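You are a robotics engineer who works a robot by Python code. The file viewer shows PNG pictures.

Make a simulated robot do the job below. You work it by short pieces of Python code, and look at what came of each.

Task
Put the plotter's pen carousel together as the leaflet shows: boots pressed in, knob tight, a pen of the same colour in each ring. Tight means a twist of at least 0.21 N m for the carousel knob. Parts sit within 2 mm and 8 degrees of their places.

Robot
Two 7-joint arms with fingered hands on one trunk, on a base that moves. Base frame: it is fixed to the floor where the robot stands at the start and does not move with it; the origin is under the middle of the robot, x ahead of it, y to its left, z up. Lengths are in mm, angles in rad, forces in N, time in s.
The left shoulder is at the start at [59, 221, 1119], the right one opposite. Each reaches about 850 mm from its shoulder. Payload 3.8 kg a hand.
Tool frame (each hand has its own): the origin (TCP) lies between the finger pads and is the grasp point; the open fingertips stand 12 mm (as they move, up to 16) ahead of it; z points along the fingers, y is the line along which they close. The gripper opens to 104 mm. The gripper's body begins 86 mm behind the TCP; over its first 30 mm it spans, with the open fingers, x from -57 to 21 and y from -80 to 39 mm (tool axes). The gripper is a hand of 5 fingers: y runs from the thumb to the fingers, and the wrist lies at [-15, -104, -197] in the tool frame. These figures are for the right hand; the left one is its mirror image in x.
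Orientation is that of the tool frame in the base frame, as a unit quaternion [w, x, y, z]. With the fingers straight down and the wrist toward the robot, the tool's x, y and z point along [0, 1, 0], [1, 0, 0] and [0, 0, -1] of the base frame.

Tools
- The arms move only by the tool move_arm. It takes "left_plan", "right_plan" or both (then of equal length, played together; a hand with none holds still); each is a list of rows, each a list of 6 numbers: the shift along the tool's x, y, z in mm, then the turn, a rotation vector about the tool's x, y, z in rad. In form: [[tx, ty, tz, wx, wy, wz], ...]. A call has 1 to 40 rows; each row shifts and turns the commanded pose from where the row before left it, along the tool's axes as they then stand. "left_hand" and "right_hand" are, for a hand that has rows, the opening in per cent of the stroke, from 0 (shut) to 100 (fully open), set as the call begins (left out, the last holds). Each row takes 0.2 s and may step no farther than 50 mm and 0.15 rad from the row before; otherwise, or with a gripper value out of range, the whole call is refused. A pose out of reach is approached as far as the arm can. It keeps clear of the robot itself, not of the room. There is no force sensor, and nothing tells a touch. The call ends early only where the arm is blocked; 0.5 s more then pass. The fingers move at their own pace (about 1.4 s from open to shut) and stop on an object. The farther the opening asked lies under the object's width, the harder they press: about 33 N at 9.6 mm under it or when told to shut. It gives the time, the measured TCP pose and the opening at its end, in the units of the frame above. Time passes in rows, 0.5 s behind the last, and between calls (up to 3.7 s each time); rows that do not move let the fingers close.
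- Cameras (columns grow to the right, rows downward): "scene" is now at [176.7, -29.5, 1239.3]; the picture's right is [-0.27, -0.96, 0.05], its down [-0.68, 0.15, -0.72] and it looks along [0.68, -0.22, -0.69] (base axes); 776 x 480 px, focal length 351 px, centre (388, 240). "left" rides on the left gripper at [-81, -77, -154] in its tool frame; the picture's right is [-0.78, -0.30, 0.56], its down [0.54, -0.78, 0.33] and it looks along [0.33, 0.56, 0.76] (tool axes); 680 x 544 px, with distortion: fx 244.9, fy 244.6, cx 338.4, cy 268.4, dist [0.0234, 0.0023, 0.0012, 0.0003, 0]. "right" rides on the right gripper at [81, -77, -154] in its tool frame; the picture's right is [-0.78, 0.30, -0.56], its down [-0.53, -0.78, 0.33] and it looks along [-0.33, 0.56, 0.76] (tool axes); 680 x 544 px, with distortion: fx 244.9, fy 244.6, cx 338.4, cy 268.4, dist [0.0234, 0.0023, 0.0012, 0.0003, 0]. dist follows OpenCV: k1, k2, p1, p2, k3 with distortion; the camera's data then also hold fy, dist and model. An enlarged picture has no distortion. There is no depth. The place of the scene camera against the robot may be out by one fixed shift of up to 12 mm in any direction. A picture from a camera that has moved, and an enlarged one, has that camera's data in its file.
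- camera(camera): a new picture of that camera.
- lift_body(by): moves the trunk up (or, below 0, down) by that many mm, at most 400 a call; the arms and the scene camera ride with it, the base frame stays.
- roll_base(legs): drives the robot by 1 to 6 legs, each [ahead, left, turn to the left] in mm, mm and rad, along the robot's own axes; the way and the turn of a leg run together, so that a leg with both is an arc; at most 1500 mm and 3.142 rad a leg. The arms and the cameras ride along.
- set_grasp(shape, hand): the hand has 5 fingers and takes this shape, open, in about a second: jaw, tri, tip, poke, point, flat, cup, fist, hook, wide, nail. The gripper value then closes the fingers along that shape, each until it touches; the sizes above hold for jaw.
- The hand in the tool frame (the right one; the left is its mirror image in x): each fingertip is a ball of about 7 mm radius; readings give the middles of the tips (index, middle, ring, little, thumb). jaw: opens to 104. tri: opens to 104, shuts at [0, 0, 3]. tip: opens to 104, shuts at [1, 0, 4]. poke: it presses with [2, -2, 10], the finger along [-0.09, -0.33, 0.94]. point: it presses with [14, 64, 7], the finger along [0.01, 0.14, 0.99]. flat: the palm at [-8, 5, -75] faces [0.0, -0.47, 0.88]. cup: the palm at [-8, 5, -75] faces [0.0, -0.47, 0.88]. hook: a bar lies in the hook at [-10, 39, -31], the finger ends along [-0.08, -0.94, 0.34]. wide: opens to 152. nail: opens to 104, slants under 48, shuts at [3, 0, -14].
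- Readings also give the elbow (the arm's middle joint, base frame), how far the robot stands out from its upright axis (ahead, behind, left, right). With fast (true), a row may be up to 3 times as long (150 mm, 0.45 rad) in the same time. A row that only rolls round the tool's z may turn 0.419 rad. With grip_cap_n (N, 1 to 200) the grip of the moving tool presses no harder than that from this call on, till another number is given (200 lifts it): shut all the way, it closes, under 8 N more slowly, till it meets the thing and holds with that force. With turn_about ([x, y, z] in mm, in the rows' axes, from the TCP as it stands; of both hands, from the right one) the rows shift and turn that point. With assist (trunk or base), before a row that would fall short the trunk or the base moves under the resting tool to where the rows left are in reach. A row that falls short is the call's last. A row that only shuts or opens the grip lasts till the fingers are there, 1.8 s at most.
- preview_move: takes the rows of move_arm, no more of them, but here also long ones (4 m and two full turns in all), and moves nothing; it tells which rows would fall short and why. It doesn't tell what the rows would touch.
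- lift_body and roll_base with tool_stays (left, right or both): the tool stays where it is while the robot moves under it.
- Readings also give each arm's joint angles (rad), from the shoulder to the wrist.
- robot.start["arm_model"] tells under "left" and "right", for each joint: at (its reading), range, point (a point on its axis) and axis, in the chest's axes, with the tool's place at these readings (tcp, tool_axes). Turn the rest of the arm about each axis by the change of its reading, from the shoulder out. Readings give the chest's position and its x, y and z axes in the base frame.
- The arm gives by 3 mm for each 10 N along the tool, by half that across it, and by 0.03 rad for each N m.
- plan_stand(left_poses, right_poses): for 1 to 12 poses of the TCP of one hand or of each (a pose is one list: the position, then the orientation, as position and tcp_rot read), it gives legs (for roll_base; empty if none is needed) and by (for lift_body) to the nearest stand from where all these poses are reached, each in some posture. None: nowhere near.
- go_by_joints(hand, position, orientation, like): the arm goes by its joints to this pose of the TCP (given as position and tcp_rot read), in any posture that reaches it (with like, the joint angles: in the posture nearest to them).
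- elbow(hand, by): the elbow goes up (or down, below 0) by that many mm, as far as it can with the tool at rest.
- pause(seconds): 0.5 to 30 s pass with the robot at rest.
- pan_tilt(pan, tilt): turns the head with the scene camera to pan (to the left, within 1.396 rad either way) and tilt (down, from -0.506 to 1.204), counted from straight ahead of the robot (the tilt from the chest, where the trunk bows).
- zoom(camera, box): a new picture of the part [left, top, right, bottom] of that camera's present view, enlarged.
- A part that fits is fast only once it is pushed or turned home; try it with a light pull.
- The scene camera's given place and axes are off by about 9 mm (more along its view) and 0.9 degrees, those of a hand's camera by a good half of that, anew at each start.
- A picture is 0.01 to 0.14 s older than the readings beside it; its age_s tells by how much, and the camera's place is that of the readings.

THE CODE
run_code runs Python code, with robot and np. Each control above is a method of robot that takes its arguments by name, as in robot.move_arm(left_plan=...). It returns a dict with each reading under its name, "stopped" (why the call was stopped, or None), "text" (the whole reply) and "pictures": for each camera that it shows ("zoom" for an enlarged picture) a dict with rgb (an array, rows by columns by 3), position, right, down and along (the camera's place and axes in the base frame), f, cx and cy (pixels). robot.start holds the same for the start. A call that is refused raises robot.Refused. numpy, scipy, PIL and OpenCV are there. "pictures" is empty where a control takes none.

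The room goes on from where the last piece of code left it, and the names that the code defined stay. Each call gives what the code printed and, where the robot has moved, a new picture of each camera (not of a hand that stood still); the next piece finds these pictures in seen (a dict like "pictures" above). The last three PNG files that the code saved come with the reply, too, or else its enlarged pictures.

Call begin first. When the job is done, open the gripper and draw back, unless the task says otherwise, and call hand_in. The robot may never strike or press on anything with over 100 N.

Request:
begin()

```text
The code runs in /workdir/runs/start0.
time_s: 0.0
left_position: [492.5, -59.5, 1187.8]
left_tcp_rot: [0.0, 0.707, 0.708, 0.0]
left_opening: 103.7
left_shape: jaw
left_fingertips: [[-5.7, 58.0, 3.3], [10.7, 59.0, 3.8], [28.0, 60.7, -0.1], [43.0, 56.5, -19.5], [0.3, -58.8, 2.1]]
left_joint angles: [1.943, 0.08, -0.986, 1.473, 1.021, -2.011, 1.133]
left_elbow: [342.4, 219.1, 1193.8]
right_position: [329.1, -497.1, 1146.7]
right_tcp_rot: [0.001, 0.707, 0.707, 0.0]
right_opening: 103.5
right_shape: jaw
right_fingertips: [[5.6, 57.8, 2.8], [-11.4, 59.8, 4.0], [-28.1, 59.2, 0.0], [-42.8, 57.4, -19.0], [0.3, -59.4, 2.5]]
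right_joint angles: [0.099, 1.26, 1.131, 1.927, 1.475, -2.011, 0.08]
right_elbow: [67.3, -507.4, 1052.6]
trunk travel left (down, up): [-200.0, 256.0]
robot x, y, heading: [-0.6, -0.1, -0.001]
stands out: [570.0, 322.0, 292.0, 563.0]
chest position: [20.3, 0.4, 1126.2]
chest axes: [[0.9851, 0.0, -0.1721], [0.0, 1.0, 0.0001], [0.1721, -0.0001, 0.9851]]
head pan, tilt: [-0.274, 0.602]
at 0 s; pictures: scene, right, left
```

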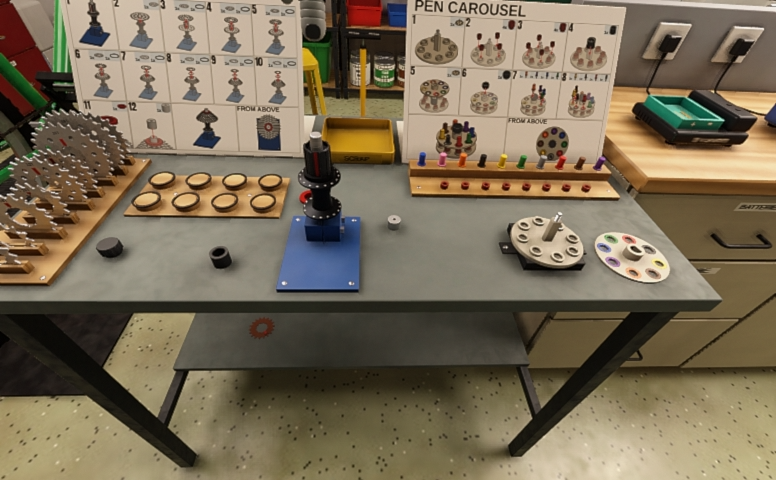

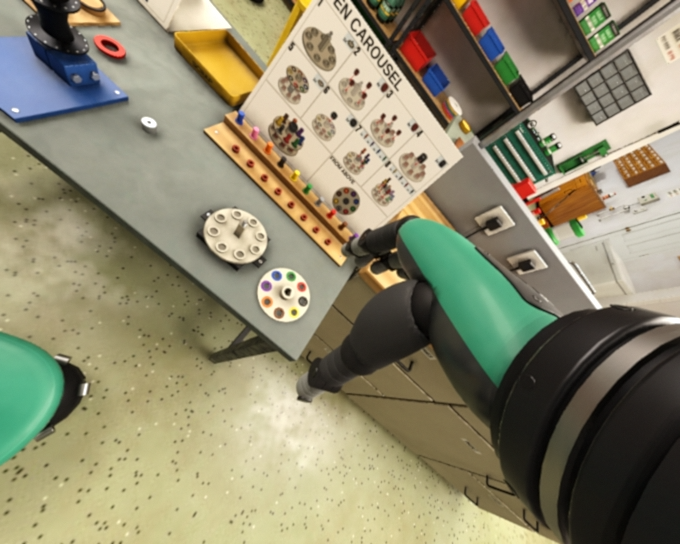

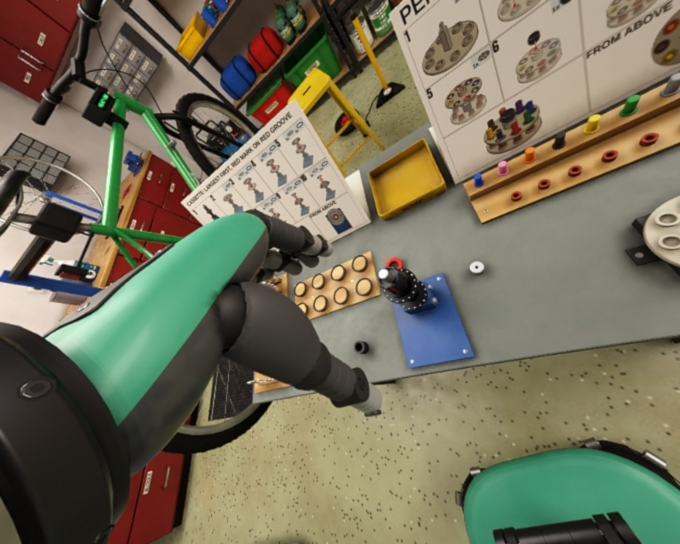

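```python
print(robot.start.keys())
for k,v in robot.start.items():
    if k not in('pictures',): print(k,v)
for k,p in robot.start['pictures'].items():
    print(k,{a:b for a,b in p.items() if a!='rgb'})
z1=robot.zoom(camera='scene',box=[400,0,630,170])
z2=robot.zoom(camera='scene',box=[480,190,690,300])
z3=robot.zoom(camera='scene',box=[400,130,630,215])
```

```text
dict_keys(['stopped', 'text', 'time_s', 'left_position', 'left_tcp_rot', 'left_opening', 'left_shape', 'left_fingertips', 'left_joint angles', 'left_elbow', 'right_position', 'right_tcp_rot', 'right_opening', 'right_shape', 'right_fingertips', 'right_joint angles', 'right_elbow', 'trunk travel left (down, up)', 'robot x, y, heading', 'stands out', 'chest position', 'chest axes', 'head pan, tilt', 'pictures', 'arm_model'])
stopped None
text time_s: 0.0
left_position: [492.5, -59.5, 1187.8]
left_tcp_rot: [0.0, 0.707, 0.708, 0.0]
left_opening: 103.7
left_shape: jaw
left_fingertips: [[-5.7, 58.0, 3.3], [10.7, 59.0, 3.8], [28.0, 60.7, -0.1], [43.0, 56.5, -19.5], [0.3, -58.8, 2.1]]
left_joint angles: [1.943, 0.08, -0.986, 1.473, 1.021, -2.011, 1.133]
left_elbow: [342.4, 219.1, 1193.8]
right_position: [329.1, -497.1, 1146.7]
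right_tcp_rot: [0.001, 0.707, 0.707, 0.0]
right_opening: 103.5
right_shape: jaw
right_fingertips: [[5.6, 57.8, 2.8], [-11.4, 59.8, 4.0], [-28.1, 59.2, 0.0], [-42.8, 57.4, -19.0], [0.3, -59.4, 2.5]]
right_joint angles: [0.099, 1.26, 1.131, 1.927, 1.475, -2.011, 0.08]
right_elbow: [67.3, -507.4, 1052.6]
trunk travel left (down, up): [-200.0, 256.0]
robot x, y, heading: [-0.6, -0.1, -0.001]
stands out: [570.0, 322.0, 292.0, 563.0]
chest position: [20.3, 0.4, 1126.2]
chest axes: [[0.9851, 0.0, -0.1721], [0.0, 1.0, 0.0001], [0.1721, -0.0001, 0.9851]]
head pan, tilt: [-0.274, 0.602]
time_s 0.0
left_position [492.5, -59.5, 1187.8]
left_tcp_rot [0.0, 0.707, 0.708, 0.0]
left_opening 103.7
left_shape jaw
left_fingertips [[-5.7, 58.0, 3.3], [10.7, 59.0, 3.8], [28.0, 60.7, -0.1], [43.0, 56.5, -19.5], [0.3, -58.8, 2.1]]
left_joint angles [1.943, 0.08, -0.986, 1.473, 1.021, -2.011, 1.133]
left_elbow [342.4, 219.1, 1193.8]
right_position [329.1, -497.1, 1146.7]
right_tcp_rot [0.001, 0.707, 0.707, 0.0]
right_opening 103.5
right_shape jaw
right_fingertips [[5.6, 57.8, 2.8], [-11.4, 59.8, 4.0], [-28.1, 59.2, 0.0], [-42.8, 57.4, -19.0], [0.3, -59.4, 2.5]]
right_joint angles [0.099, 1.26, 1.131, 1.927, 1.475, -2.011, 0.08]
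right_elbow [67.3, -507.4, 1052.6]
trunk travel left (down, up) [-200.0, 256.0]
robot x, y, heading [-0.6, -0.1, -0.001]
stands out [570.0, 322.0, 292.0, 563.0]
chest position [20.3, 0.4, 1126.2]
chest axes [[0.9851, 0.0, -0.1721], [0.0, 1.0, 0.0001], [0.1721, -0.0001, 0.9851]]
head pan, tilt [-0.274, 0.602]
arm_model {'left': {'at': [1.94342, 0.08098, -0.98663, 1.47393, 1.02084, -2.0101, 1.13324], 'range': [[-1.15192, 2.96706], [-0.40143, 2.56563], [-2.56563, 2.56563], [0.03491, 2.51327], [-2.86234, 2.86234], [-2.00713, 2.00713], [-3.00197, 3.00197]], 'point': [[39.7, 152.2, 0.2], [39.7, 221.3, 0.2], [121.0, 228.3, 32.0], [306.7, 220.3, 122.1], [329.4, 139.0, 191.2], [318.8, -43.8, 318.5], [359.0, -43.7, 280.9]], 'axis': [[0.0, -1.0, 0.0001], [-0.3642, 0.0001, 0.9313], [-0.9283, -0.0809, -0.363], [0.3453, -0.5498, -0.7605], [0.0476, 0.8196, -0.5709], [-0.6186, -0.4246, -0.6611], [-0.7301, -0.0005, 0.6834]], 'slides': [False, False, False, False, False, False, False], 'tcp': [455.6, -58.7, 142.2], 'tool_axes': [[-0.001, 1.0, -0.0004], [0.9851, 0.0011, 0.1718], [0.1718, -0.0002, -0.9851]]}, 'right': {'at': [0.09913, 1.25995, 1.13167, 1.92754, 1.47428, -2.0101, 0.08081], 'range': [[-1.15192, 2.96706], [-0.40143, 2.56563], [-2.56563, 2.56563], [0.03491, 2.51327], [-2.86234, 2.86234], [-2.00713, 2.00713], [-3.00197, 3.00197]], 'point': [[39.7, -151.9, 0.2], [39.7, -220.9, 0.3], [42.4, -304.4, -26.4], [58.5, -507.2, -62.0], [94.9, -528.7, 38.5], [163.1, -512.4, 250.2], [203.3, -512.4, 212.6]], 'axis': [[0.0, -1.0, 0.0001], [-0.9951, 0.0, -0.0992], [0.0303, -0.9521, -0.3043], [-0.9408, -0.13, 0.313], [0.3057, 0.0732, 0.9493], [0.055, -0.9967, 0.0591], [0.7303, -0.0002, -0.6831]], 'slides': [False, False, False, False, False, False, False], 'tcp': [300.0, -497.5, 73.9], 'tool_axes':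 [[0.0001, 1.0, -0.0002], [0.9851, 0.0, 0.1721], [0.1721, -0.0002, -0.9851]]}}
scene {'position': array([ 176.7,  -29.5, 1239.3]), 'right': array([-0.2657, -0.9629,  0.0463]), 'down': array([-0.6792,  0.1529, -0.7179]), 'along': array([ 0.6842, -0.2222, -0.6946]), 'f': 350.7, 'cx': 388.0, 'cy': 240.0, 'age_s': 0.023}
right {'position': array([ 251.6, -416.6, 1302.3]), 'right': array([ 0.298 , -0.7765,  0.5551]), 'down': array([-0.7774, -0.5349, -0.331 ]), 'along': array([ 0.5539, -0.3329, -0.7631]), 'f': 244.9, 'cx': 338.4, 'cy': 268.4, 'fy': 244.6, 'dist': array([0.0234, 0.0023, 0.0012, 0.0003, 0.    ]), 'model': 'radial', 'age_s': 0.025}
left {'position': array([ 418.1, -138.8, 1341.4]), 'right': array([-0.2965, -0.7761, -0.5565]), 'down': array([-0.777 ,  0.5349, -0.332 ]), 'along': array([ 0.5553,  0.334 , -0.7616]), 'f': 244.9, 'cx': 338.4, 'cy': 268.4, 'fy': 244.6, 'dist': array([0.0234, 0.0023, 0.0012, 0.0003, 0.    ]), 'model': 'radial', 'age_s': 0.039}
at 0 s; pictures: 002_zoom.png, 003_zoom.png, 004_zoom.png
```

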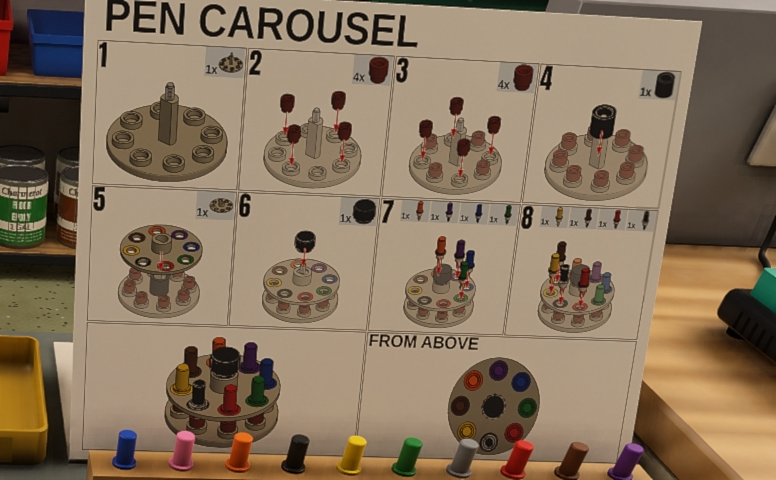

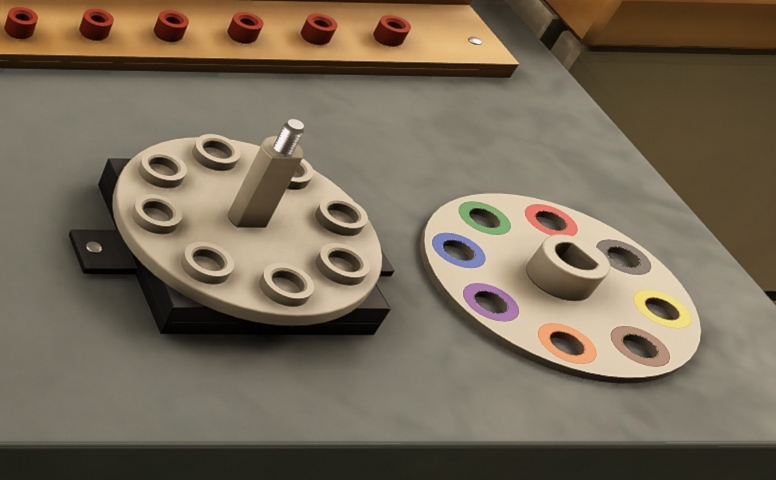

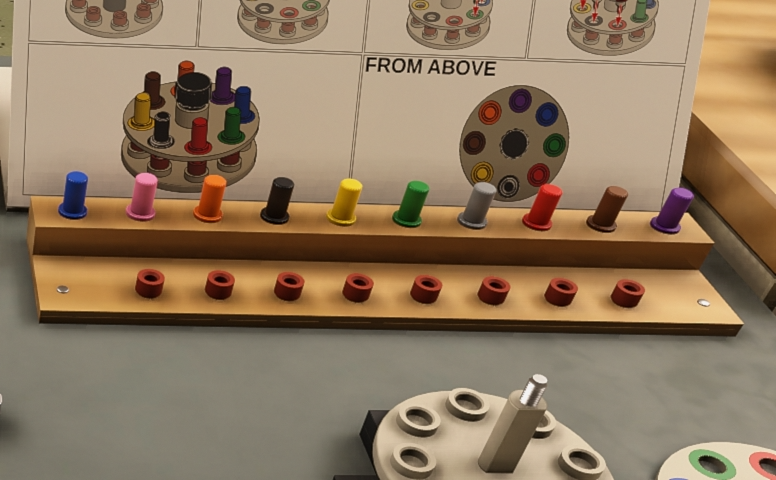

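```python
from PIL import Image
def save(a,n): Image.fromarray(np.asarray(a).astype(np.uint8)).save(n)
z1=robot.zoom(camera='scene',box=[405,10,525,125])
z2=robot.zoom(camera='scene',box=[505,10,625,125])
z3=robot.zoom(camera='scene',box=[80,180,420,300])
```

```text
at 0 s; pictures: 005_zoom.png, 006_zoom.png, 007_zoom.png
```

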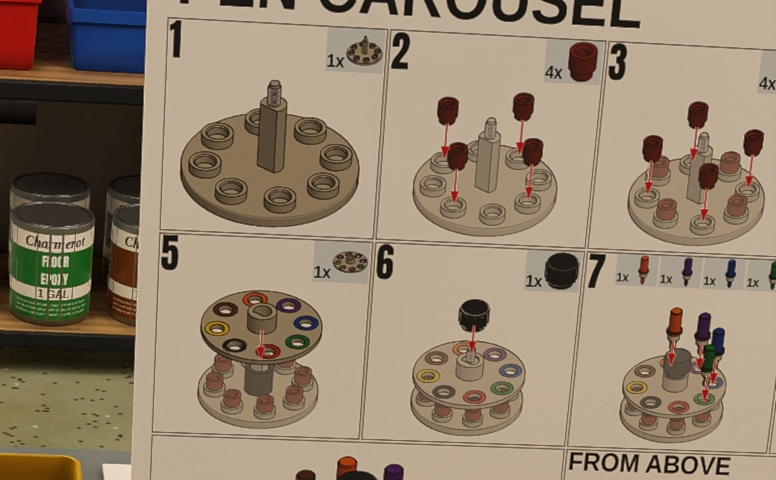

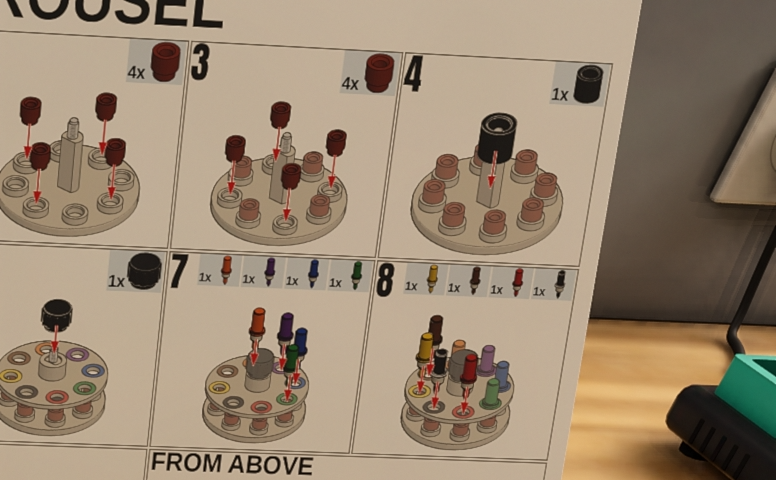

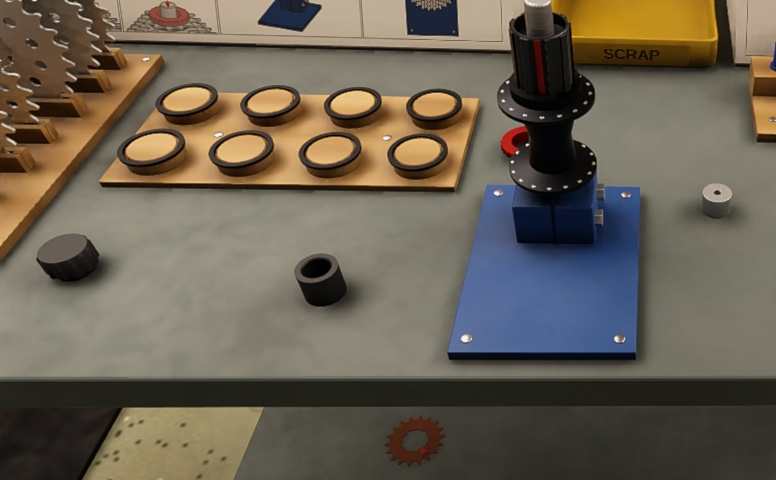

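```python
import cv2
from scipy.spatial.transform import Rotation as Rot
np.set_printoptions(precision=2,suppress=True,linewidth=160)
def ray(p,u,v):
    if 'dist' in p and p.get('dist') is not None:
        K=np.array([[p['f'],0,p['cx']],[0,p.get('fy',p['f']),p['cy']],[0,0,1]])
        x,y=cv2.undistortPoints(np.array([[[u,v]]],float),K,np.array(p['dist'],float))[0,0]
    else:
        x=(u-p['cx'])/p['f']; y=(v-p['cy'])/p['f']
    d=np.array(p['right'])*x+np.array(p['down'])*y+np.array(p['along'])
    return np.array(p['position'],float),d/np.linalg.norm(d)
def proj(p,X):
    X=np.atleast_2d(np.array(X,float))-np.array(p['position'])
    c=np.stack([X@p['right'],X@p['down'],X@p['along']],1)
    x=c[:,0]/c[:,2];y=c[:,1]/c[:,2]
    if 'dist' in p and p.get('dist') is not None:
        k1,k2,p1,p2,k3=p['dist'];r2=x*x+y*y
        s=1+k1*r2+k2*r2*r2+k3*r2**3
        x,y=x*s+2*p1*x*y+p2*(r2+2*x*x), y*s+p1*(r2+2*y*y)+2*p2*x*y
    o=np.stack([p['cx']+p['f']*x,p['cy']+p.get('fy',p['f'])*y],1)
    return o[0] if len(o)==1 else o
def onz(p,u,v,z):
    o,d=ray(p,u,v); return o+d*(z-o[2])/d[2]
def tri(obs):
    A=np.zeros((3,3));b=np.zeros(3);rs=[]
    for p,u,v in obs:
        o,d=ray(p,u,v);M=np.eye(3)-np.outer(d,d);A+=M;b+=M@o;rs.append((o,M))
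    X=np.linalg.solve(A,b)
    return X,np.array([np.linalg.norm(M@(X-o)) for o,M in rs])
S=robot.start['pictures']
print('grey',tri([(S['scene'],394.5,219),(S['right'],149,123),(S['left'],477,267)]))
print('spacer',tri([(S['scene'],219,252),(S['left'],361,347)]))
print('blue pen',tri([(S['scene'],422,154),(S['right'],242,113),(S['left'],477,176)]))
print('post top',tri([(S['scene'],560,213),(S['right'],245,223)]))
print('disc hub',tri([(S['scene'],635,249),(S['right'],288,291)]))
print('blue screw',tri([(S['scene'],351.5,283.5),(S['right'],15,111),(S['left'],465,351)]))
z1=robot.zoom(camera='scene',box=[80,225,140,265])
z2=robot.zoom(camera='scene',box=[190,235,250,275])
z3=robot.zoom(camera='scene',box=[60,0,310,160])
```

```text
grey (array([ 588.08, -175.99,  872.92]), array([6.34, 4.54, 8.77]))
spacer (array([561.41,  86.89, 874.75]), array([4.94, 4.94]))
blue pen (array([ 723.53, -266.08,  907.15]), array([ 8.3 ,  5.65, 10.35]))
post top (array([ 490.7 , -391.95,  923.79]), array([2.86, 2.86]))
disc hub (array([ 447.83, -524.58,  864.86]), array([6.15, 6.15]))
blue screw (array([477.34, -83.68, 865.32]), array([5.6 , 3.78, 7.56]))
at 0 s; pictures: 008_zoom.png, 009_zoom.png, 010_zoom.png
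```

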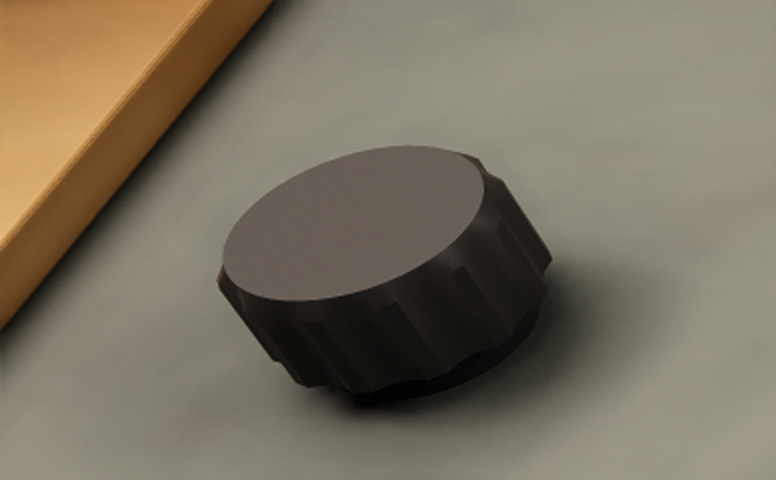

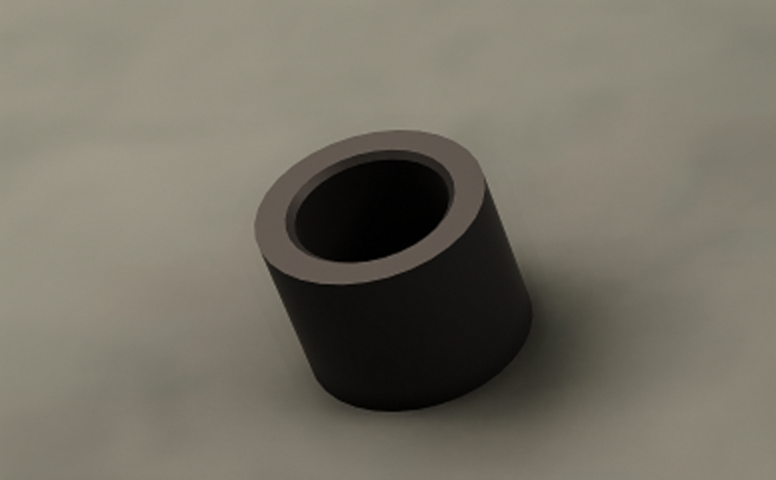

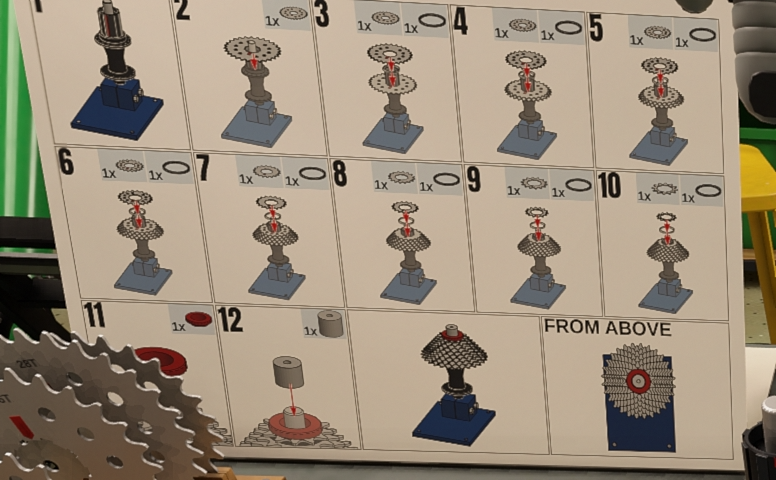

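```python
sc=S['scene']
for n,(u,v,z) in dict(edgeL=(10,302,850),edgeR=(722,299,850),knob=(109,244,868),spacer=(219,252,875),blue=(422,154,907),purple=(602,158,907),boot1=(444.5,184,872),boot8=(586,187,872),disc=(635,249,872),post=(560,213,925),hubtop=(316,133,1000),leafTL=(408,0,1100)).items():
    print(n,onz(sc,u,v,z))
for sh in ['tip','tri','nail','poke','jaw']:
    r=robot.set_grasp(shape=sh,hand='right')
    print(sh,r['right_opening'],r['right_fingertips'])
print(r['text'])
```

```text
edgeL [556.66 346.96 850.  ]
edgeR [ 336.65 -591.55  850.  ]
knob [622.4  244.39 868.  ]
spacer [564.35  91.88 875.  ]
blue [ 709.99 -257.72  907.  ]
purple [ 630.58 -593.14  907.  ]
boot1 [ 657.78 -287.25  872.  ]
boot8 [ 594.42 -547.    872.  ]
disc [ 435.62 -513.42  872.  ]
post [ 485.68 -389.47  925.  ]
hubtop [ 643.38  -64.61 1000.  ]
leafTL [ 963.8 -294.5 1100. ]
tip 103.2 [[0.4, 58.2, 3.3], [-9.2, -3.2, -43.1], [-25.1, -7.9, -49.9], [-35.7, -10.0, -56.3], [0.3, -59.4, 2.5]]
tri 99.5 [[7.7, 58.7, 3.3], [-8.6, 52.6, 3.9], [-25.3, -7.6, -54.5], [-36.1, -9.2, -59.7], [0.3, -59.4, 2.5]]
nail 103.9 [[0.7, 57.8, 4.0], [-9.1, -3.9, -42.3], [-24.9, -7.3, -54.9], [-36.6, -7.8, -63.0], [-0.2, -60.0, 1.8]]
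poke 0.0 [[1.7, 1.7, 4.3], [-9.2, -3.6, -41.9], [-25.2, -6.4, -51.8], [-38.4, -8.2, -57.1], [13.2, 2.0, -35.6]]
jaw 95.1 [[5.2, 53.6, 3.7], [-10.5, 55.2, 4.1], [-29.3, 50.3, 1.7], [-43.2, 47.9, -14.3], [-1.0, -56.5, 1.6]]
time_s: 5.2
left_position: [492.5, -59.5, 1187.8]
left_tcp_rot: [0.0, 0.707, 0.708, 0.0]
left_opening: 103.7
left_shape: jaw
left_fingertips: [[-5.7, 58.0, 3.3], [10.7, 59.0, 3.8], [28.0, 60.7, -0.1], [43.0, 56.5, -19.5], [0.3, -58.8, 2.1]]
left_joint angles: [1.943, 0.08, -0.986, 1.473, 1.021, -2.011, 1.133]
left_elbow: [342.4, 219.1, 1193.8]
right_position: [329.1, -497.1, 1146.6]
right_tcp_rot: [0.001, 0.707, 0.707, 0.0]
right_opening: 95.1
right_shape: jaw
right_fingertips: [[5.2, 53.6, 3.7], [-10.5, 55.2, 4.1], [-29.3, 50.3, 1.7], [-43.2, 47.9, -14.3], [-1.0, -56.5, 1.6]]
right_joint angles: [0.099, 1.26, 1.131, 1.927, 1.475, -2.011, 0.08]
right_elbow: [67.3, -507.4, 1052.6]
trunk travel left (down, up): [-200.0, 256.0]
robot x, y, heading: [-0.6, -0.1, -0.001]
stands out: [570.0, 322.0, 292.0, 563.0]
chest position: [20.3, 0.4, 1126.2]
chest axes: [[0.9851, 0.0, -0.1721], [0.0, 1.0, 0.0002], [0.1721, -0.0002, 0.9851]]
head pan, tilt: [-0.272, 0.602]
at 6 s; pictures: scene, right
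```

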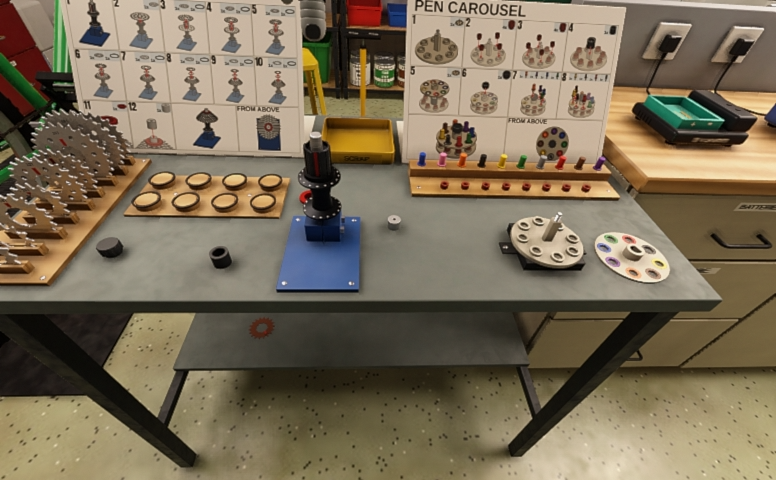

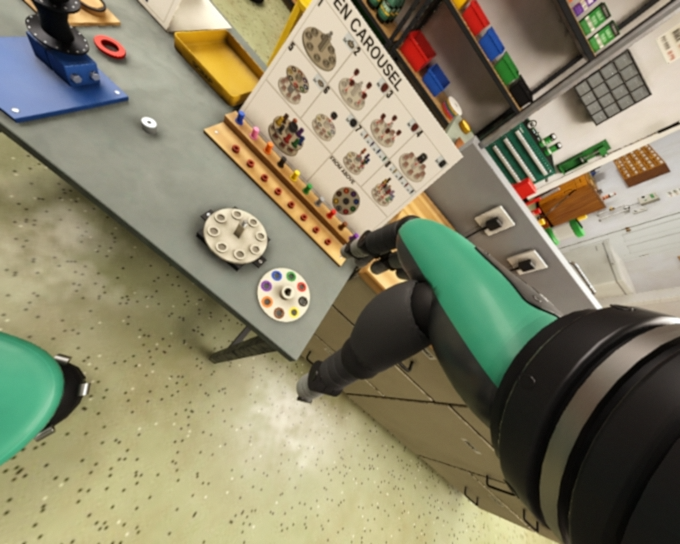

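```python
ST={'r':r}
def upd(r):
    if 'right_position' in r: ST['r']=r
    if r.get('stopped'): print('STOPPED:',r['stopped'])
    return r
def q2R(q): return Rot.from_quat([q[1],q[2],q[3],q[0]]).as_matrix()
def R2q(R):
    q=Rot.from_matrix(R).as_quat(); return [float(q[3]),float(q[0]),float(q[1]),float(q[2])]
def pose(h,r=None):
    r=r or ST['r']; return np.array(r[h+'_position'],float),q2R(r[h+'_tcp_rot'])
R0=np.array([[0,1,0],[1,0,0],[0,0,-1.]])
def Rz(a): return Rot.from_rotvec([0,0,a]).as_matrix()
def Rdown(yaw): return Rz(yaw)@R0
def rows_between(p,R,p1,R1,step=40,astep=0.12):
    rv=Rot.from_matrix(R.T@R1).as_rotvec()
    n=max(1,int(np.ceil(max(np.linalg.norm(p1-p)/step,np.linalg.norm(rv)/astep))))
    rows=[];Rc=R.copy();dR=Rot.from_rotvec(rv/n).as_matrix()
    for i in range(n):
        rows.append([float(x) for x in list(Rc.T@((p1-p)/n))+list(rv/n)]);Rc=Rc@dR
    return rows
r=upd(robot.roll_base(legs=[[20,-160,0],[0,0,-0.23],[25,0,0]]))
print(r['text'])
for h in ['left','right']:
    c=robot.camera(camera=h); p=c['pictures'][h]; P,R=pose(h)
    print(h,R.T@(p['position']-P),R.T@p['right'],R.T@p['down'],R.T@p['along'])
print(c.keys())
```

```text
time_s: 10.9
left_position: [514.7, -342.2, 1185.8]
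left_tcp_rot: [-0.001, 0.784, 0.621, -0.001]
left_opening: 103.7
left_shape: jaw
left_fingertips: [[-5.7, 58.0, 3.3], [10.7, 59.0, 3.8], [28.0, 60.7, -0.1], [43.0, 56.5, -19.5], [0.3, -58.8, 2.1]]
left_joint angles: [1.943, 0.082, -0.986, 1.473, 1.021, -2.011, 1.133]
left_elbow: [430.2, -39.0, 1193.1]
right_position: [253.2, -730.7, 1146.5]
right_tcp_rot: [-0.001, 0.784, 0.621, -0.001]
right_opening: 97.6
right_shape: jaw
right_fingertips: [[5.9, 57.0, 3.7], [-11.2, 59.6, 4.2], [-28.3, 59.7, -0.1], [-42.7, 57.0, -18.5], [-0.4, -60.2, 0.9]]
right_joint angles: [0.098, 1.258, 1.131, 1.927, 1.473, -2.009, 0.08]
right_elbow: [-5.8, -681.4, 1056.0]
trunk travel left (down, up): [-200.0, 256.0]
robot x, y, heading: [47.5, -170.5, -0.233]
stands out: [572.0, 376.0, 330.0, 563.0]
chest position: [66.5, -176.4, 1126.0]
chest axes: [[0.9586, -0.2254, -0.1738], [0.2289, 0.9734, 0.0002], [0.1692, -0.0399, 0.9848]]
head pan, tilt: [-0.274, 0.602]
left [ -80.29  -81.73 -156.44] [-0.78 -0.29  0.56] [ 0.53 -0.78  0.33] [0.34 0.56 0.76]
right [  80.87  -78.74 -154.51] [-0.78  0.29 -0.56] [-0.53 -0.78  0.33] [-0.33  0.56  0.76]
dict_keys(['stopped', 'text', 'taken', 'pictures'])
at 12 s; pictures: scene, right, left
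```

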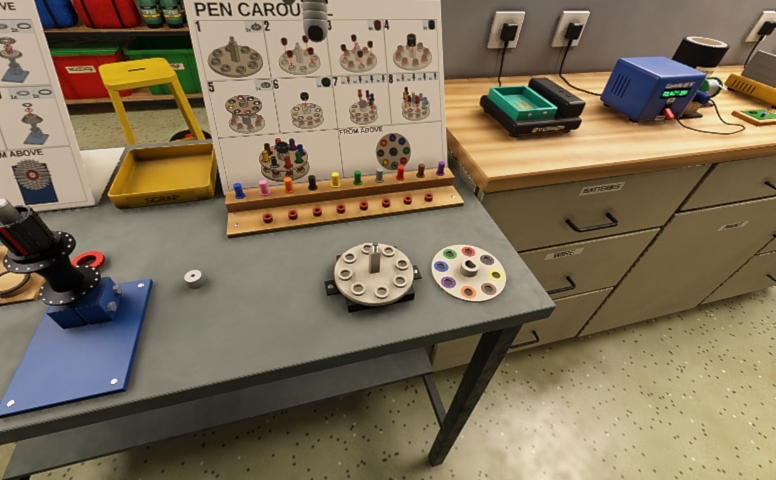

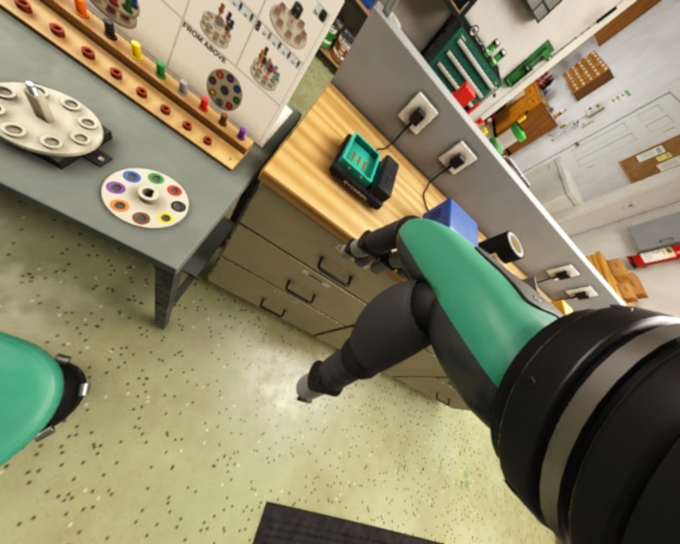

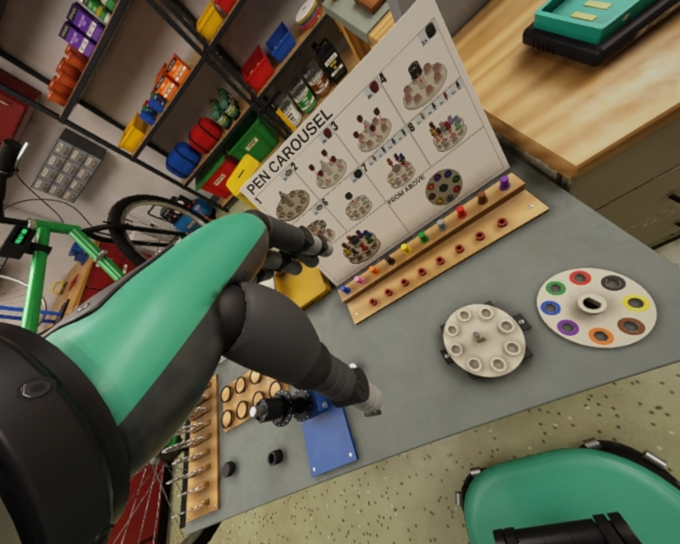

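```python
np.set_printoptions(precision=4,suppress=True,linewidth=160)
for i in range(3):
    r=upd(robot.pause(seconds=1))
    print(r['left_position'],r['left_tcp_rot'],r['right_position'],r['right_tcp_rot'],r['robot x, y, heading'],r['chest position'])
    for h in ['left','right']:
        c=robot.camera(camera=h); p=c['pictures'][h]; P,R=pose(h)
        print(h,p['position'],R.T@(p['position']-P),R.T@p['right'],R.T@p['along'])
print(c['text'],c['taken'])
for h in ['left','right']:
    p=S[h];P,R=pose(h,robot.start);print(h,R.T@(p['position']-P),R.T@p['right'],R.T@p['along'])
z=robot.zoom(camera='left',box=[430,260,670,400]);print({a:b for a,b in z['pictures']['zoom'].items() if a!='rgb'},z['pictures']['zoom']['rgb'].shape)
z=robot.zoom(camera='scene',box=[315,225,515,325]);print({a:b for a,b in z['pictures']['zoom'].items() if a!='rgb'})
```

```text
[512.2, -342.6, 1188.4] [-0.001, 0.784, 0.621, 0.0] [251.2, -731.3, 1146.2] [0.0, 0.784, 0.621, 0.0] [47.2, -170.4, -0.233] [64.7, -175.7, 1126.6]
left [ 418.6 -402.1 1340.9] [ -79.1597  -77.7306 -152.4767] [-0.7759 -0.2951  0.5574] [0.3355 0.5554 0.7609]
right [ 195.7 -634.  1301.2] [  82.009   -76.3024 -155.    ] [-0.7759  0.2964 -0.5568] [-0.3344  0.5552  0.7615]
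[512.2, -342.6, 1188.4] [-0.001, 0.784, 0.621, 0.0] [251.2, -731.3, 1146.2] [0.0, 0.784, 0.621, 0.0] [47.2, -170.4, -0.233] [64.7, -175.7, 1126.6]
left [ 418.6 -402.1 1340.9] [ -79.1597  -77.7306 -152.4767] [-0.7759 -0.2951  0.5574] [0.3355 0.5554 0.7609]
right [ 195.7 -634.  1301.2] [  82.009   -76.3024 -155.    ] [-0.7759  0.2964 -0.5568] [-0.3344  0.5552  0.7615]
[512.2, -342.6, 1188.4] [-0.001, 0.784, 0.621, 0.0] [251.2, -731.3, 1146.2] [0.0, 0.784, 0.621, 0.0] [47.2, -170.4, -0.233] [64.7, -175.7, 1126.6]
left [ 418.6 -402.1 1340.9] [ -79.1597  -77.7306 -152.4767] [-0.776  -0.2952  0.5574] [0.3354 0.5553 0.7609]
right [ 195.7 -634.  1301.2] [  82.009   -76.3024 -155.    ] [-0.7759  0.2964 -0.5568] [-0.3344  0.5552  0.7615]
taken 
left [ -79.1948  -74.512  -153.6   ] [-0.7757 -0.2976  0.5565] [0.3332 0.5558 0.7616]
right [  80.2798  -77.2798 -155.8232] [-0.7773  0.2988 -0.5536] [-0.3318  0.5528  0.7644]
{'position': array([ 418.6, -402.1, 1340.9]), 'right': array([-0.4656, -0.6869, -0.5579]), 'down': array([-0.635 ,  0.6985, -0.3301]), 'along': array([ 0.6165,  0.2006, -0.7614]), 'f': 736.1, 'cx': -272.2, 'cy': 89.8, 'age_s': 0.023} (545, 680, 3)
{'position': array([ 210.5, -240.1, 1239.3]), 'right': array([-0.4792, -0.8765,  0.0463]), 'down': array([-0.6261,  0.3044, -0.7179]), 'along': array([ 0.6151, -0.373 , -0.6946]), 'f': 1360.9, 'cx': 283.2, 'cy': 104.2, 'age_s': 0.046}
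at 23 s; pictures: scene, 030_zoom.png, 031_zoom.png
```

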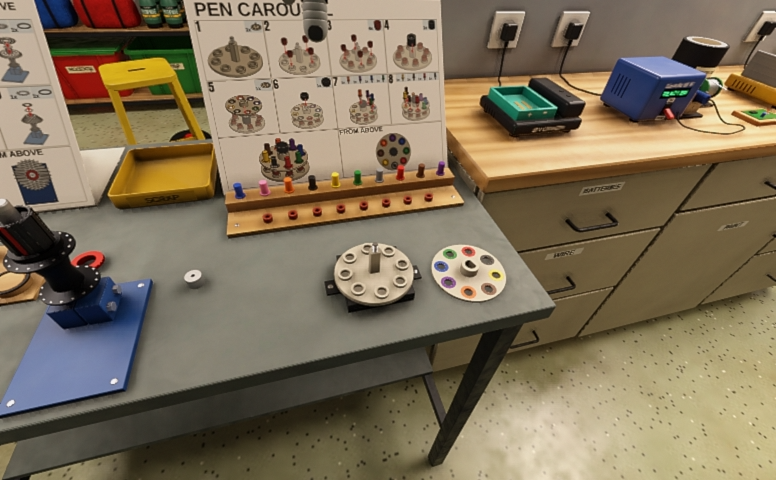

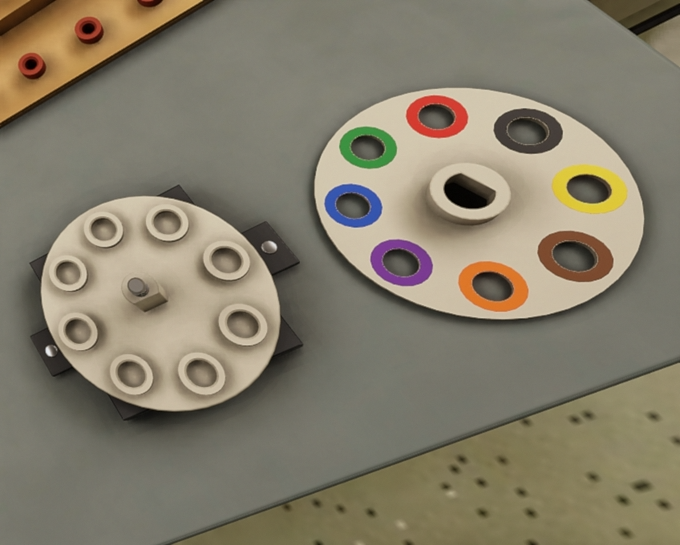

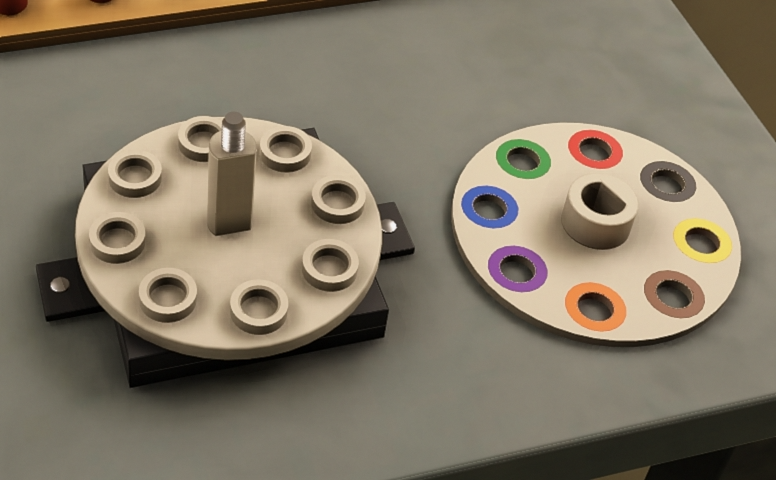

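```python
np.set_printoptions(precision=2,suppress=True,linewidth=160)
Y0=-0.233
N=np.array([np.cos(Y0),np.sin(Y0),0]);T=np.array([-np.sin(Y0),np.cos(Y0),0]);Z=np.array([0,0,1.])
B0=np.array([47.2,-170.4,0])
def W(a,l,z): return B0+a*N+l*T+z*Z
def Wi(X): X=np.array(X)-B0; return np.array([X@N,X@T,X[2]])
CMD={h:[pose(h)[0],Rdown(Y0)] for h in['left','right']}
LOG=[]
def apply_rows(p,R,rows):
    p=p.copy();R=R.copy()
    for w in rows:
        p=p+R@np.array(w[:3]);R=R@Rot.from_rotvec(w[3:]).as_matrix()
    return p,R
def run_rows(h,rows,op=None,quiet=False,**kw):
    a={h+'_plan':rows}
    if op is not None: a[h+'_hand']=float(op)
    r=upd(robot.move_arm(**a,**kw))
    p1,R1=apply_rows(*CMD[h],rows)
    P,R=pose(h); e=P-p1; ea=Rot.from_matrix(R@R1.T).as_rotvec()
    CMD[h]=[p1,R1]
    if r['stopped']:
        print(r['text']); CMD[h]=[P,R]
    LOG.append((h,p1,R1,P,R))
    if not quiet: print(h,'cmd',p1,'err',e,'mrad',np.round(ea*1000),'open',r[h+'_opening'],'q',np.round(r[h+'_joint angles'],2))
    return r
def go(h,p1,R1=None,op=None,step=40,astep=0.12,wait=0,**kw):
    p,R=CMD[h]; R1=R if R1 is None else R1
    rows=rows_between(p,R,np.array(p1,float),R1,step,astep)+[[0.]*6]*wait
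    r=None
    while rows:
        r=run_rows(h,rows[:40],op,**kw); rows=rows[40:]
        if r['stopped']: break
    return r
def prev(h,p1,R1=None):
    p,R=CMD[h]; R1=R if R1 is None else R1
    r=robot.preview_move(**{h+'_plan':rows_between(p,R,np.array(p1,float),R1)}); print(r['text']); return r
print(Wi(CMD['left'][0]),Wi(CMD['right'][0]),Wi([486,-390,925]))
prev('left',W(400,250,1130))
prev('right',W(470,-150,1010))
```

```text
[ 492.2   -60.18 1188.4 ] [ 328.   -498.64 1146.2 ] [ 477.65 -112.35  925.  ]
every row is in reach
left fingertips at the last pose, as now bent (base frame): [[549.0, -37.0, 1126.0], [554.0, -21.0, 1125.0], [559.0, -4.0, 1129.0], [559.0, 11.0, 1148.0], [436.0, -4.0, 1127.0]]
every row is in reach
right fingertips at the last pose, as now bent (base frame): [[526.0, -431.0, 1007.0], [524.0, -448.0, 1006.0], [521.0, -465.0, 1010.0], [515.0, -479.0, 1029.0], [411.0, -410.0, 1009.0]]
at 25 s; pictures: scene
```

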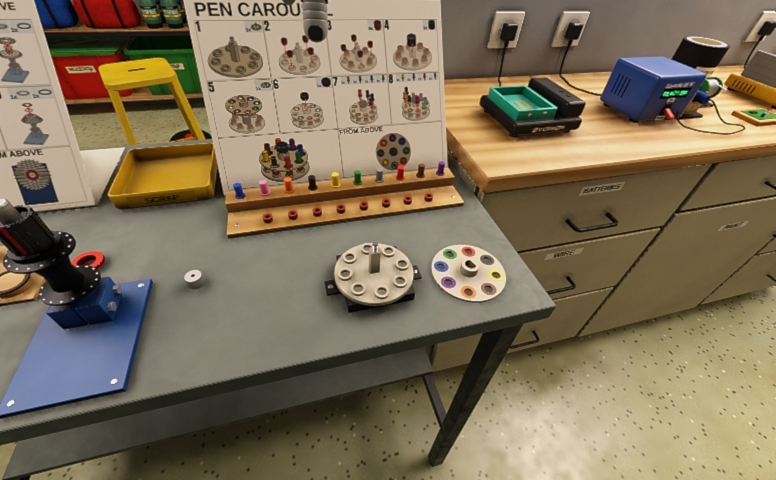

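```python
go('left',W(400,250,1130))
r=upd(robot.set_grasp(shape='tip',hand='right'))
go('right',W(470,-150,1010),op=35,wait=3)
print(ST['r']['right_fingertips'])
r=upd(robot.pan_tilt(pan=-0.3,tilt=0.7))
```

```text
left cmd [ 494.12  -19.51 1130.  ] err [-0.92 -1.59 -1.8 ] mrad [2. 1. 2.] open 103.8 q [ 1.97  1.35 -1.06  2.27  1.57 -1.7   0.9 ]
right cmd [ 469.87 -424.87 1010.  ] err [ 2.53 -1.83 -1.8 ] mrad [0. 3. 2.] open 34.6 q [-0.43  2.25  0.83  2.23  1.43 -1.07  1.31]
[[0.1, 24.6, 3.7], [-9.1, -4.7, -47.0], [-24.7, -7.4, -55.0], [-36.7, -7.7, -61.9], [-0.6, -26.5, 3.0]]
at 35 s; pictures: scene, right, left
```

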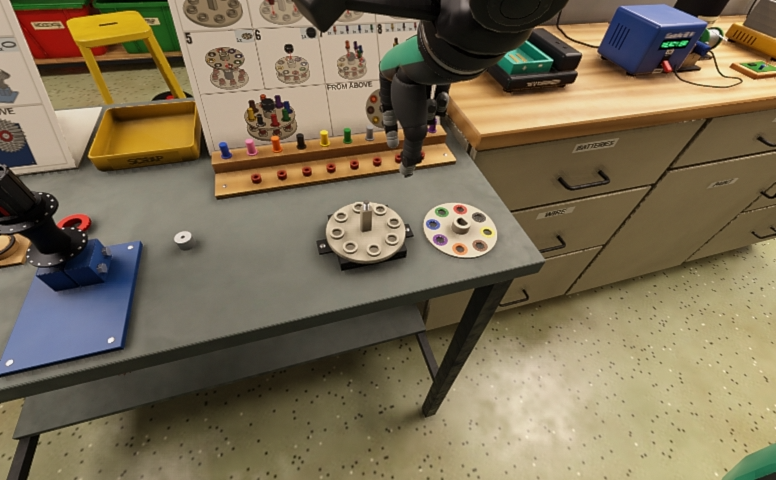

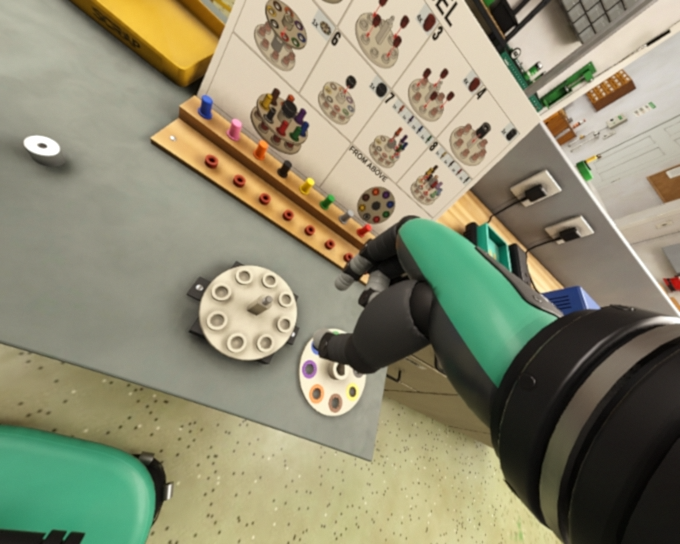

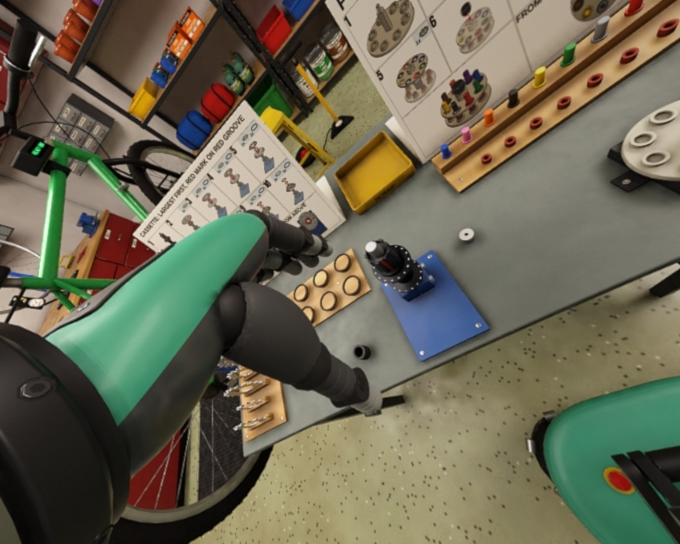

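```python
print(Wi(ST['r']['right_elbow']), list(ST['r']['pictures'].keys()))
SZ={'scene':(776,480),'left':(680,544),'right':(680,544)}
def cam(c): return robot.camera(camera=c)['pictures'][c]
def zoompx(c,u,v,s=6):
    w,h=SZ[c]; bw,bh=w/s,h/s
    l=min(max(u-bw/2,0),w-bw);t=min(max(v-bh/2,0),h-bh)
    z=robot.zoom(camera=c,box=[float(round(l)),float(round(t)),float(round(l+bw)),float(round(t+bh))])['pictures']['zoom']
    z=dict(z); z['cam']=c
    if c!='scene': z['cmd']=(CMD[c][0].copy(),CMD[c][1].copy()); z['meas']=pose(c)
    return z
def zoomat(c,X,s=6,p=None):
    p=p or cam(c); u,v=proj(p,X); return zoompx(c,u,v,s)
a=zoompx('right',247,312,5.2)
b=zoompx('right',250,170,4)
c_=zoompx('right',340,315,5)
```

```text
[ 188.12 -435.43 1272.2 ] []
at 35 s; pictures: 041_zoom.png, 042_zoom.png, 043_zoom.png
```

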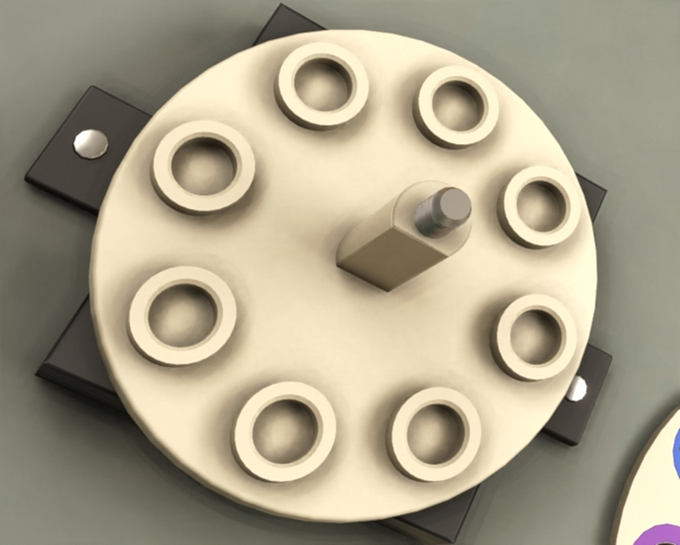

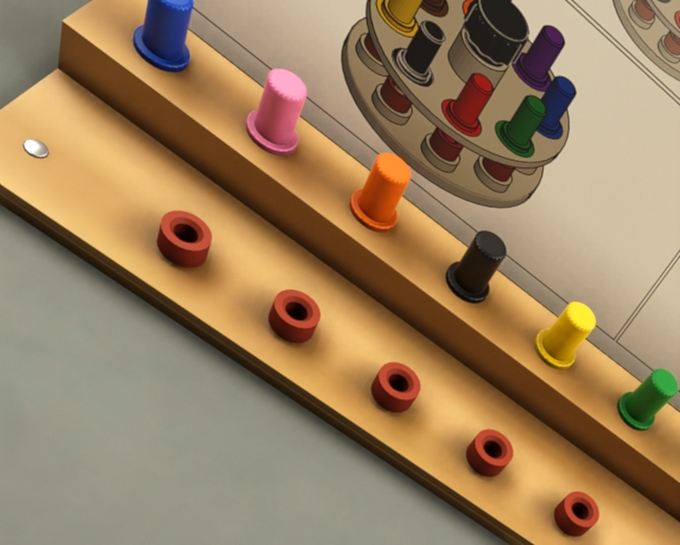

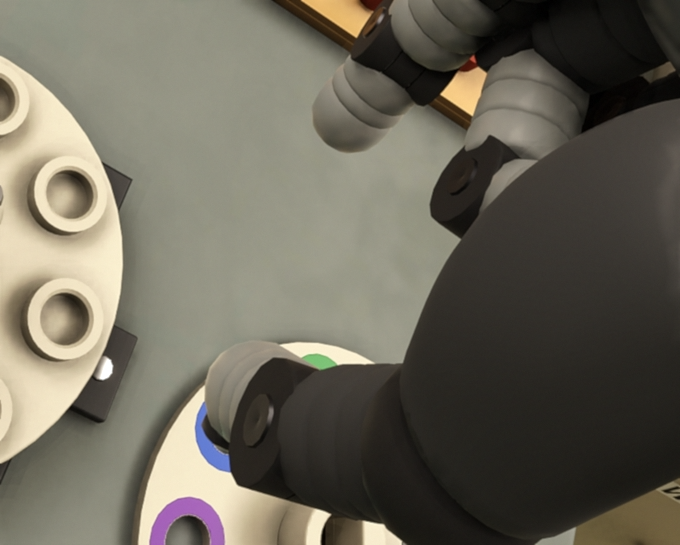

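```python
import time
C0=np.array([489,-391,880.])
def tilt(R,ax,a): return Rot.from_rotvec(np.array(ax)*a).as_matrix()@R
CAL=[]
a['tag']='car';CAL.append(a)
views=[(W(470,-150,970),Rdown(Y0)),(W(520,-190,1000),Rdown(Y0)),(W(440,-110,1040),Rdown(Y0)),
       (W(480,-150,980),Rdown(Y0+0.6)),(W(520,-130,980),Rdown(Y0+1.1)),(W(470,-150,980),Rdown(Y0-0.5)),
       (W(470,-150,980),tilt(Rdown(Y0),T,-0.4)),(W(470,-150,980),tilt(Rdown(Y0),N,0.4)),(W(470,-170,980),tilt(Rdown(Y0),N,-0.2))]
t0=time.time()
for p_,R_ in views:
    r=go('right',p_,R_,wait=3)
    if r['stopped']: break
    p=cam('right'); d=np.linalg.norm(C0-p['position'])
    s=min(6,540/(245*135/d))*0.92
    z=zoomat('right',C0,s,p); CAL.append(z)
print(time.time()-t0)
def sheet(ims,n,cols=4,sc=0.5):
    ims=[cv2.resize(np.ascontiguousarray(i),None,fx=sc,fy=sc,interpolation=cv2.INTER_AREA) for i in ims]
    h=max(i.shape[0] for i in ims);w=max(i.shape[1] for i in ims)
    rows=(len(ims)+cols-1)//cols;o=np.zeros((rows*h,cols*w,3),np.uint8)
    for k,i in enumerate(ims): o[k//cols*h:k//cols*h+i.shape[0],k%cols*w:k%cols*w+i.shape[1]]=i
    save(o,n)
sheet([z['rgb'] for z in CAL],'s.png')
```

```text
right cmd [ 469.87 -424.87  970.  ] err [ 0.53  0.37 -0.8 ] mrad [0. 0. 2.] open 35.2 q [-0.49  2.27  0.78  2.27  1.3  -1.01  1.41]
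right cmd [ 509.28 -475.33 1000.  ] err [ 0.52 -1.17  0.  ] mrad [0. 0. 2.] open 35.2 q [-0.49  2.22  0.79  2.08  1.42 -0.99  1.14]
right cmd [ 449.91 -379.02 1040.  ] err [-3.21  3.52  0.  ] mrad [0. 0. 2.] open 35.2 q [-0.36  2.36  0.93  2.28  1.56 -1.13  1.41]
right cmd [ 479.59 -427.18  980.  ] err [ 0.71  3.48 -1.2 ] mrad [ 4. -1. -2.] open 35.2 q [-0.57  2.1   0.84  2.15  1.62 -0.78  0.47]
right cmd [ 523.13 -416.95  980.  ] err [-0.43  2.95 -0.9 ] mrad [ 1.  2. -3.] open 35.2 q [-0.84  2.22  1.06  1.8   2.13 -0.84 -0.42]
right cmd [ 469.87 -424.87  980.  ] err [-2.07  0.67  1.3 ] mrad [-0. -4.  3.] open 35.2 q [-0.61  2.41  0.96  2.2   1.38 -1.39  1.89]
right cmd [ 469.87 -424.87  980.  ] err [ 2.13 -0.43 -0.1 ] mrad [ 12.  25. -27.] open 35.2 q [-0.54  2.19  0.76  2.51  0.7  -1.18  1.81]
right cmd [ 469.87 -424.87  980.  ] err [ 2.43  2.37 -0.3 ] mrad [ 13.  23. -30.] open 35.2 q [-0.5   1.96  0.74  2.28  1.37 -0.78  1.34]
right cmd [ 465.25 -444.33  980.  ] err [-1.35  0.63 -0.2 ] mrad [ 14.  26. -31.] open 35.2 q [-0.46  2.38  0.79  2.23  1.38 -1.16  1.35]
32.77235984802246
at 52 s; pictures: scene, right, s.png
```

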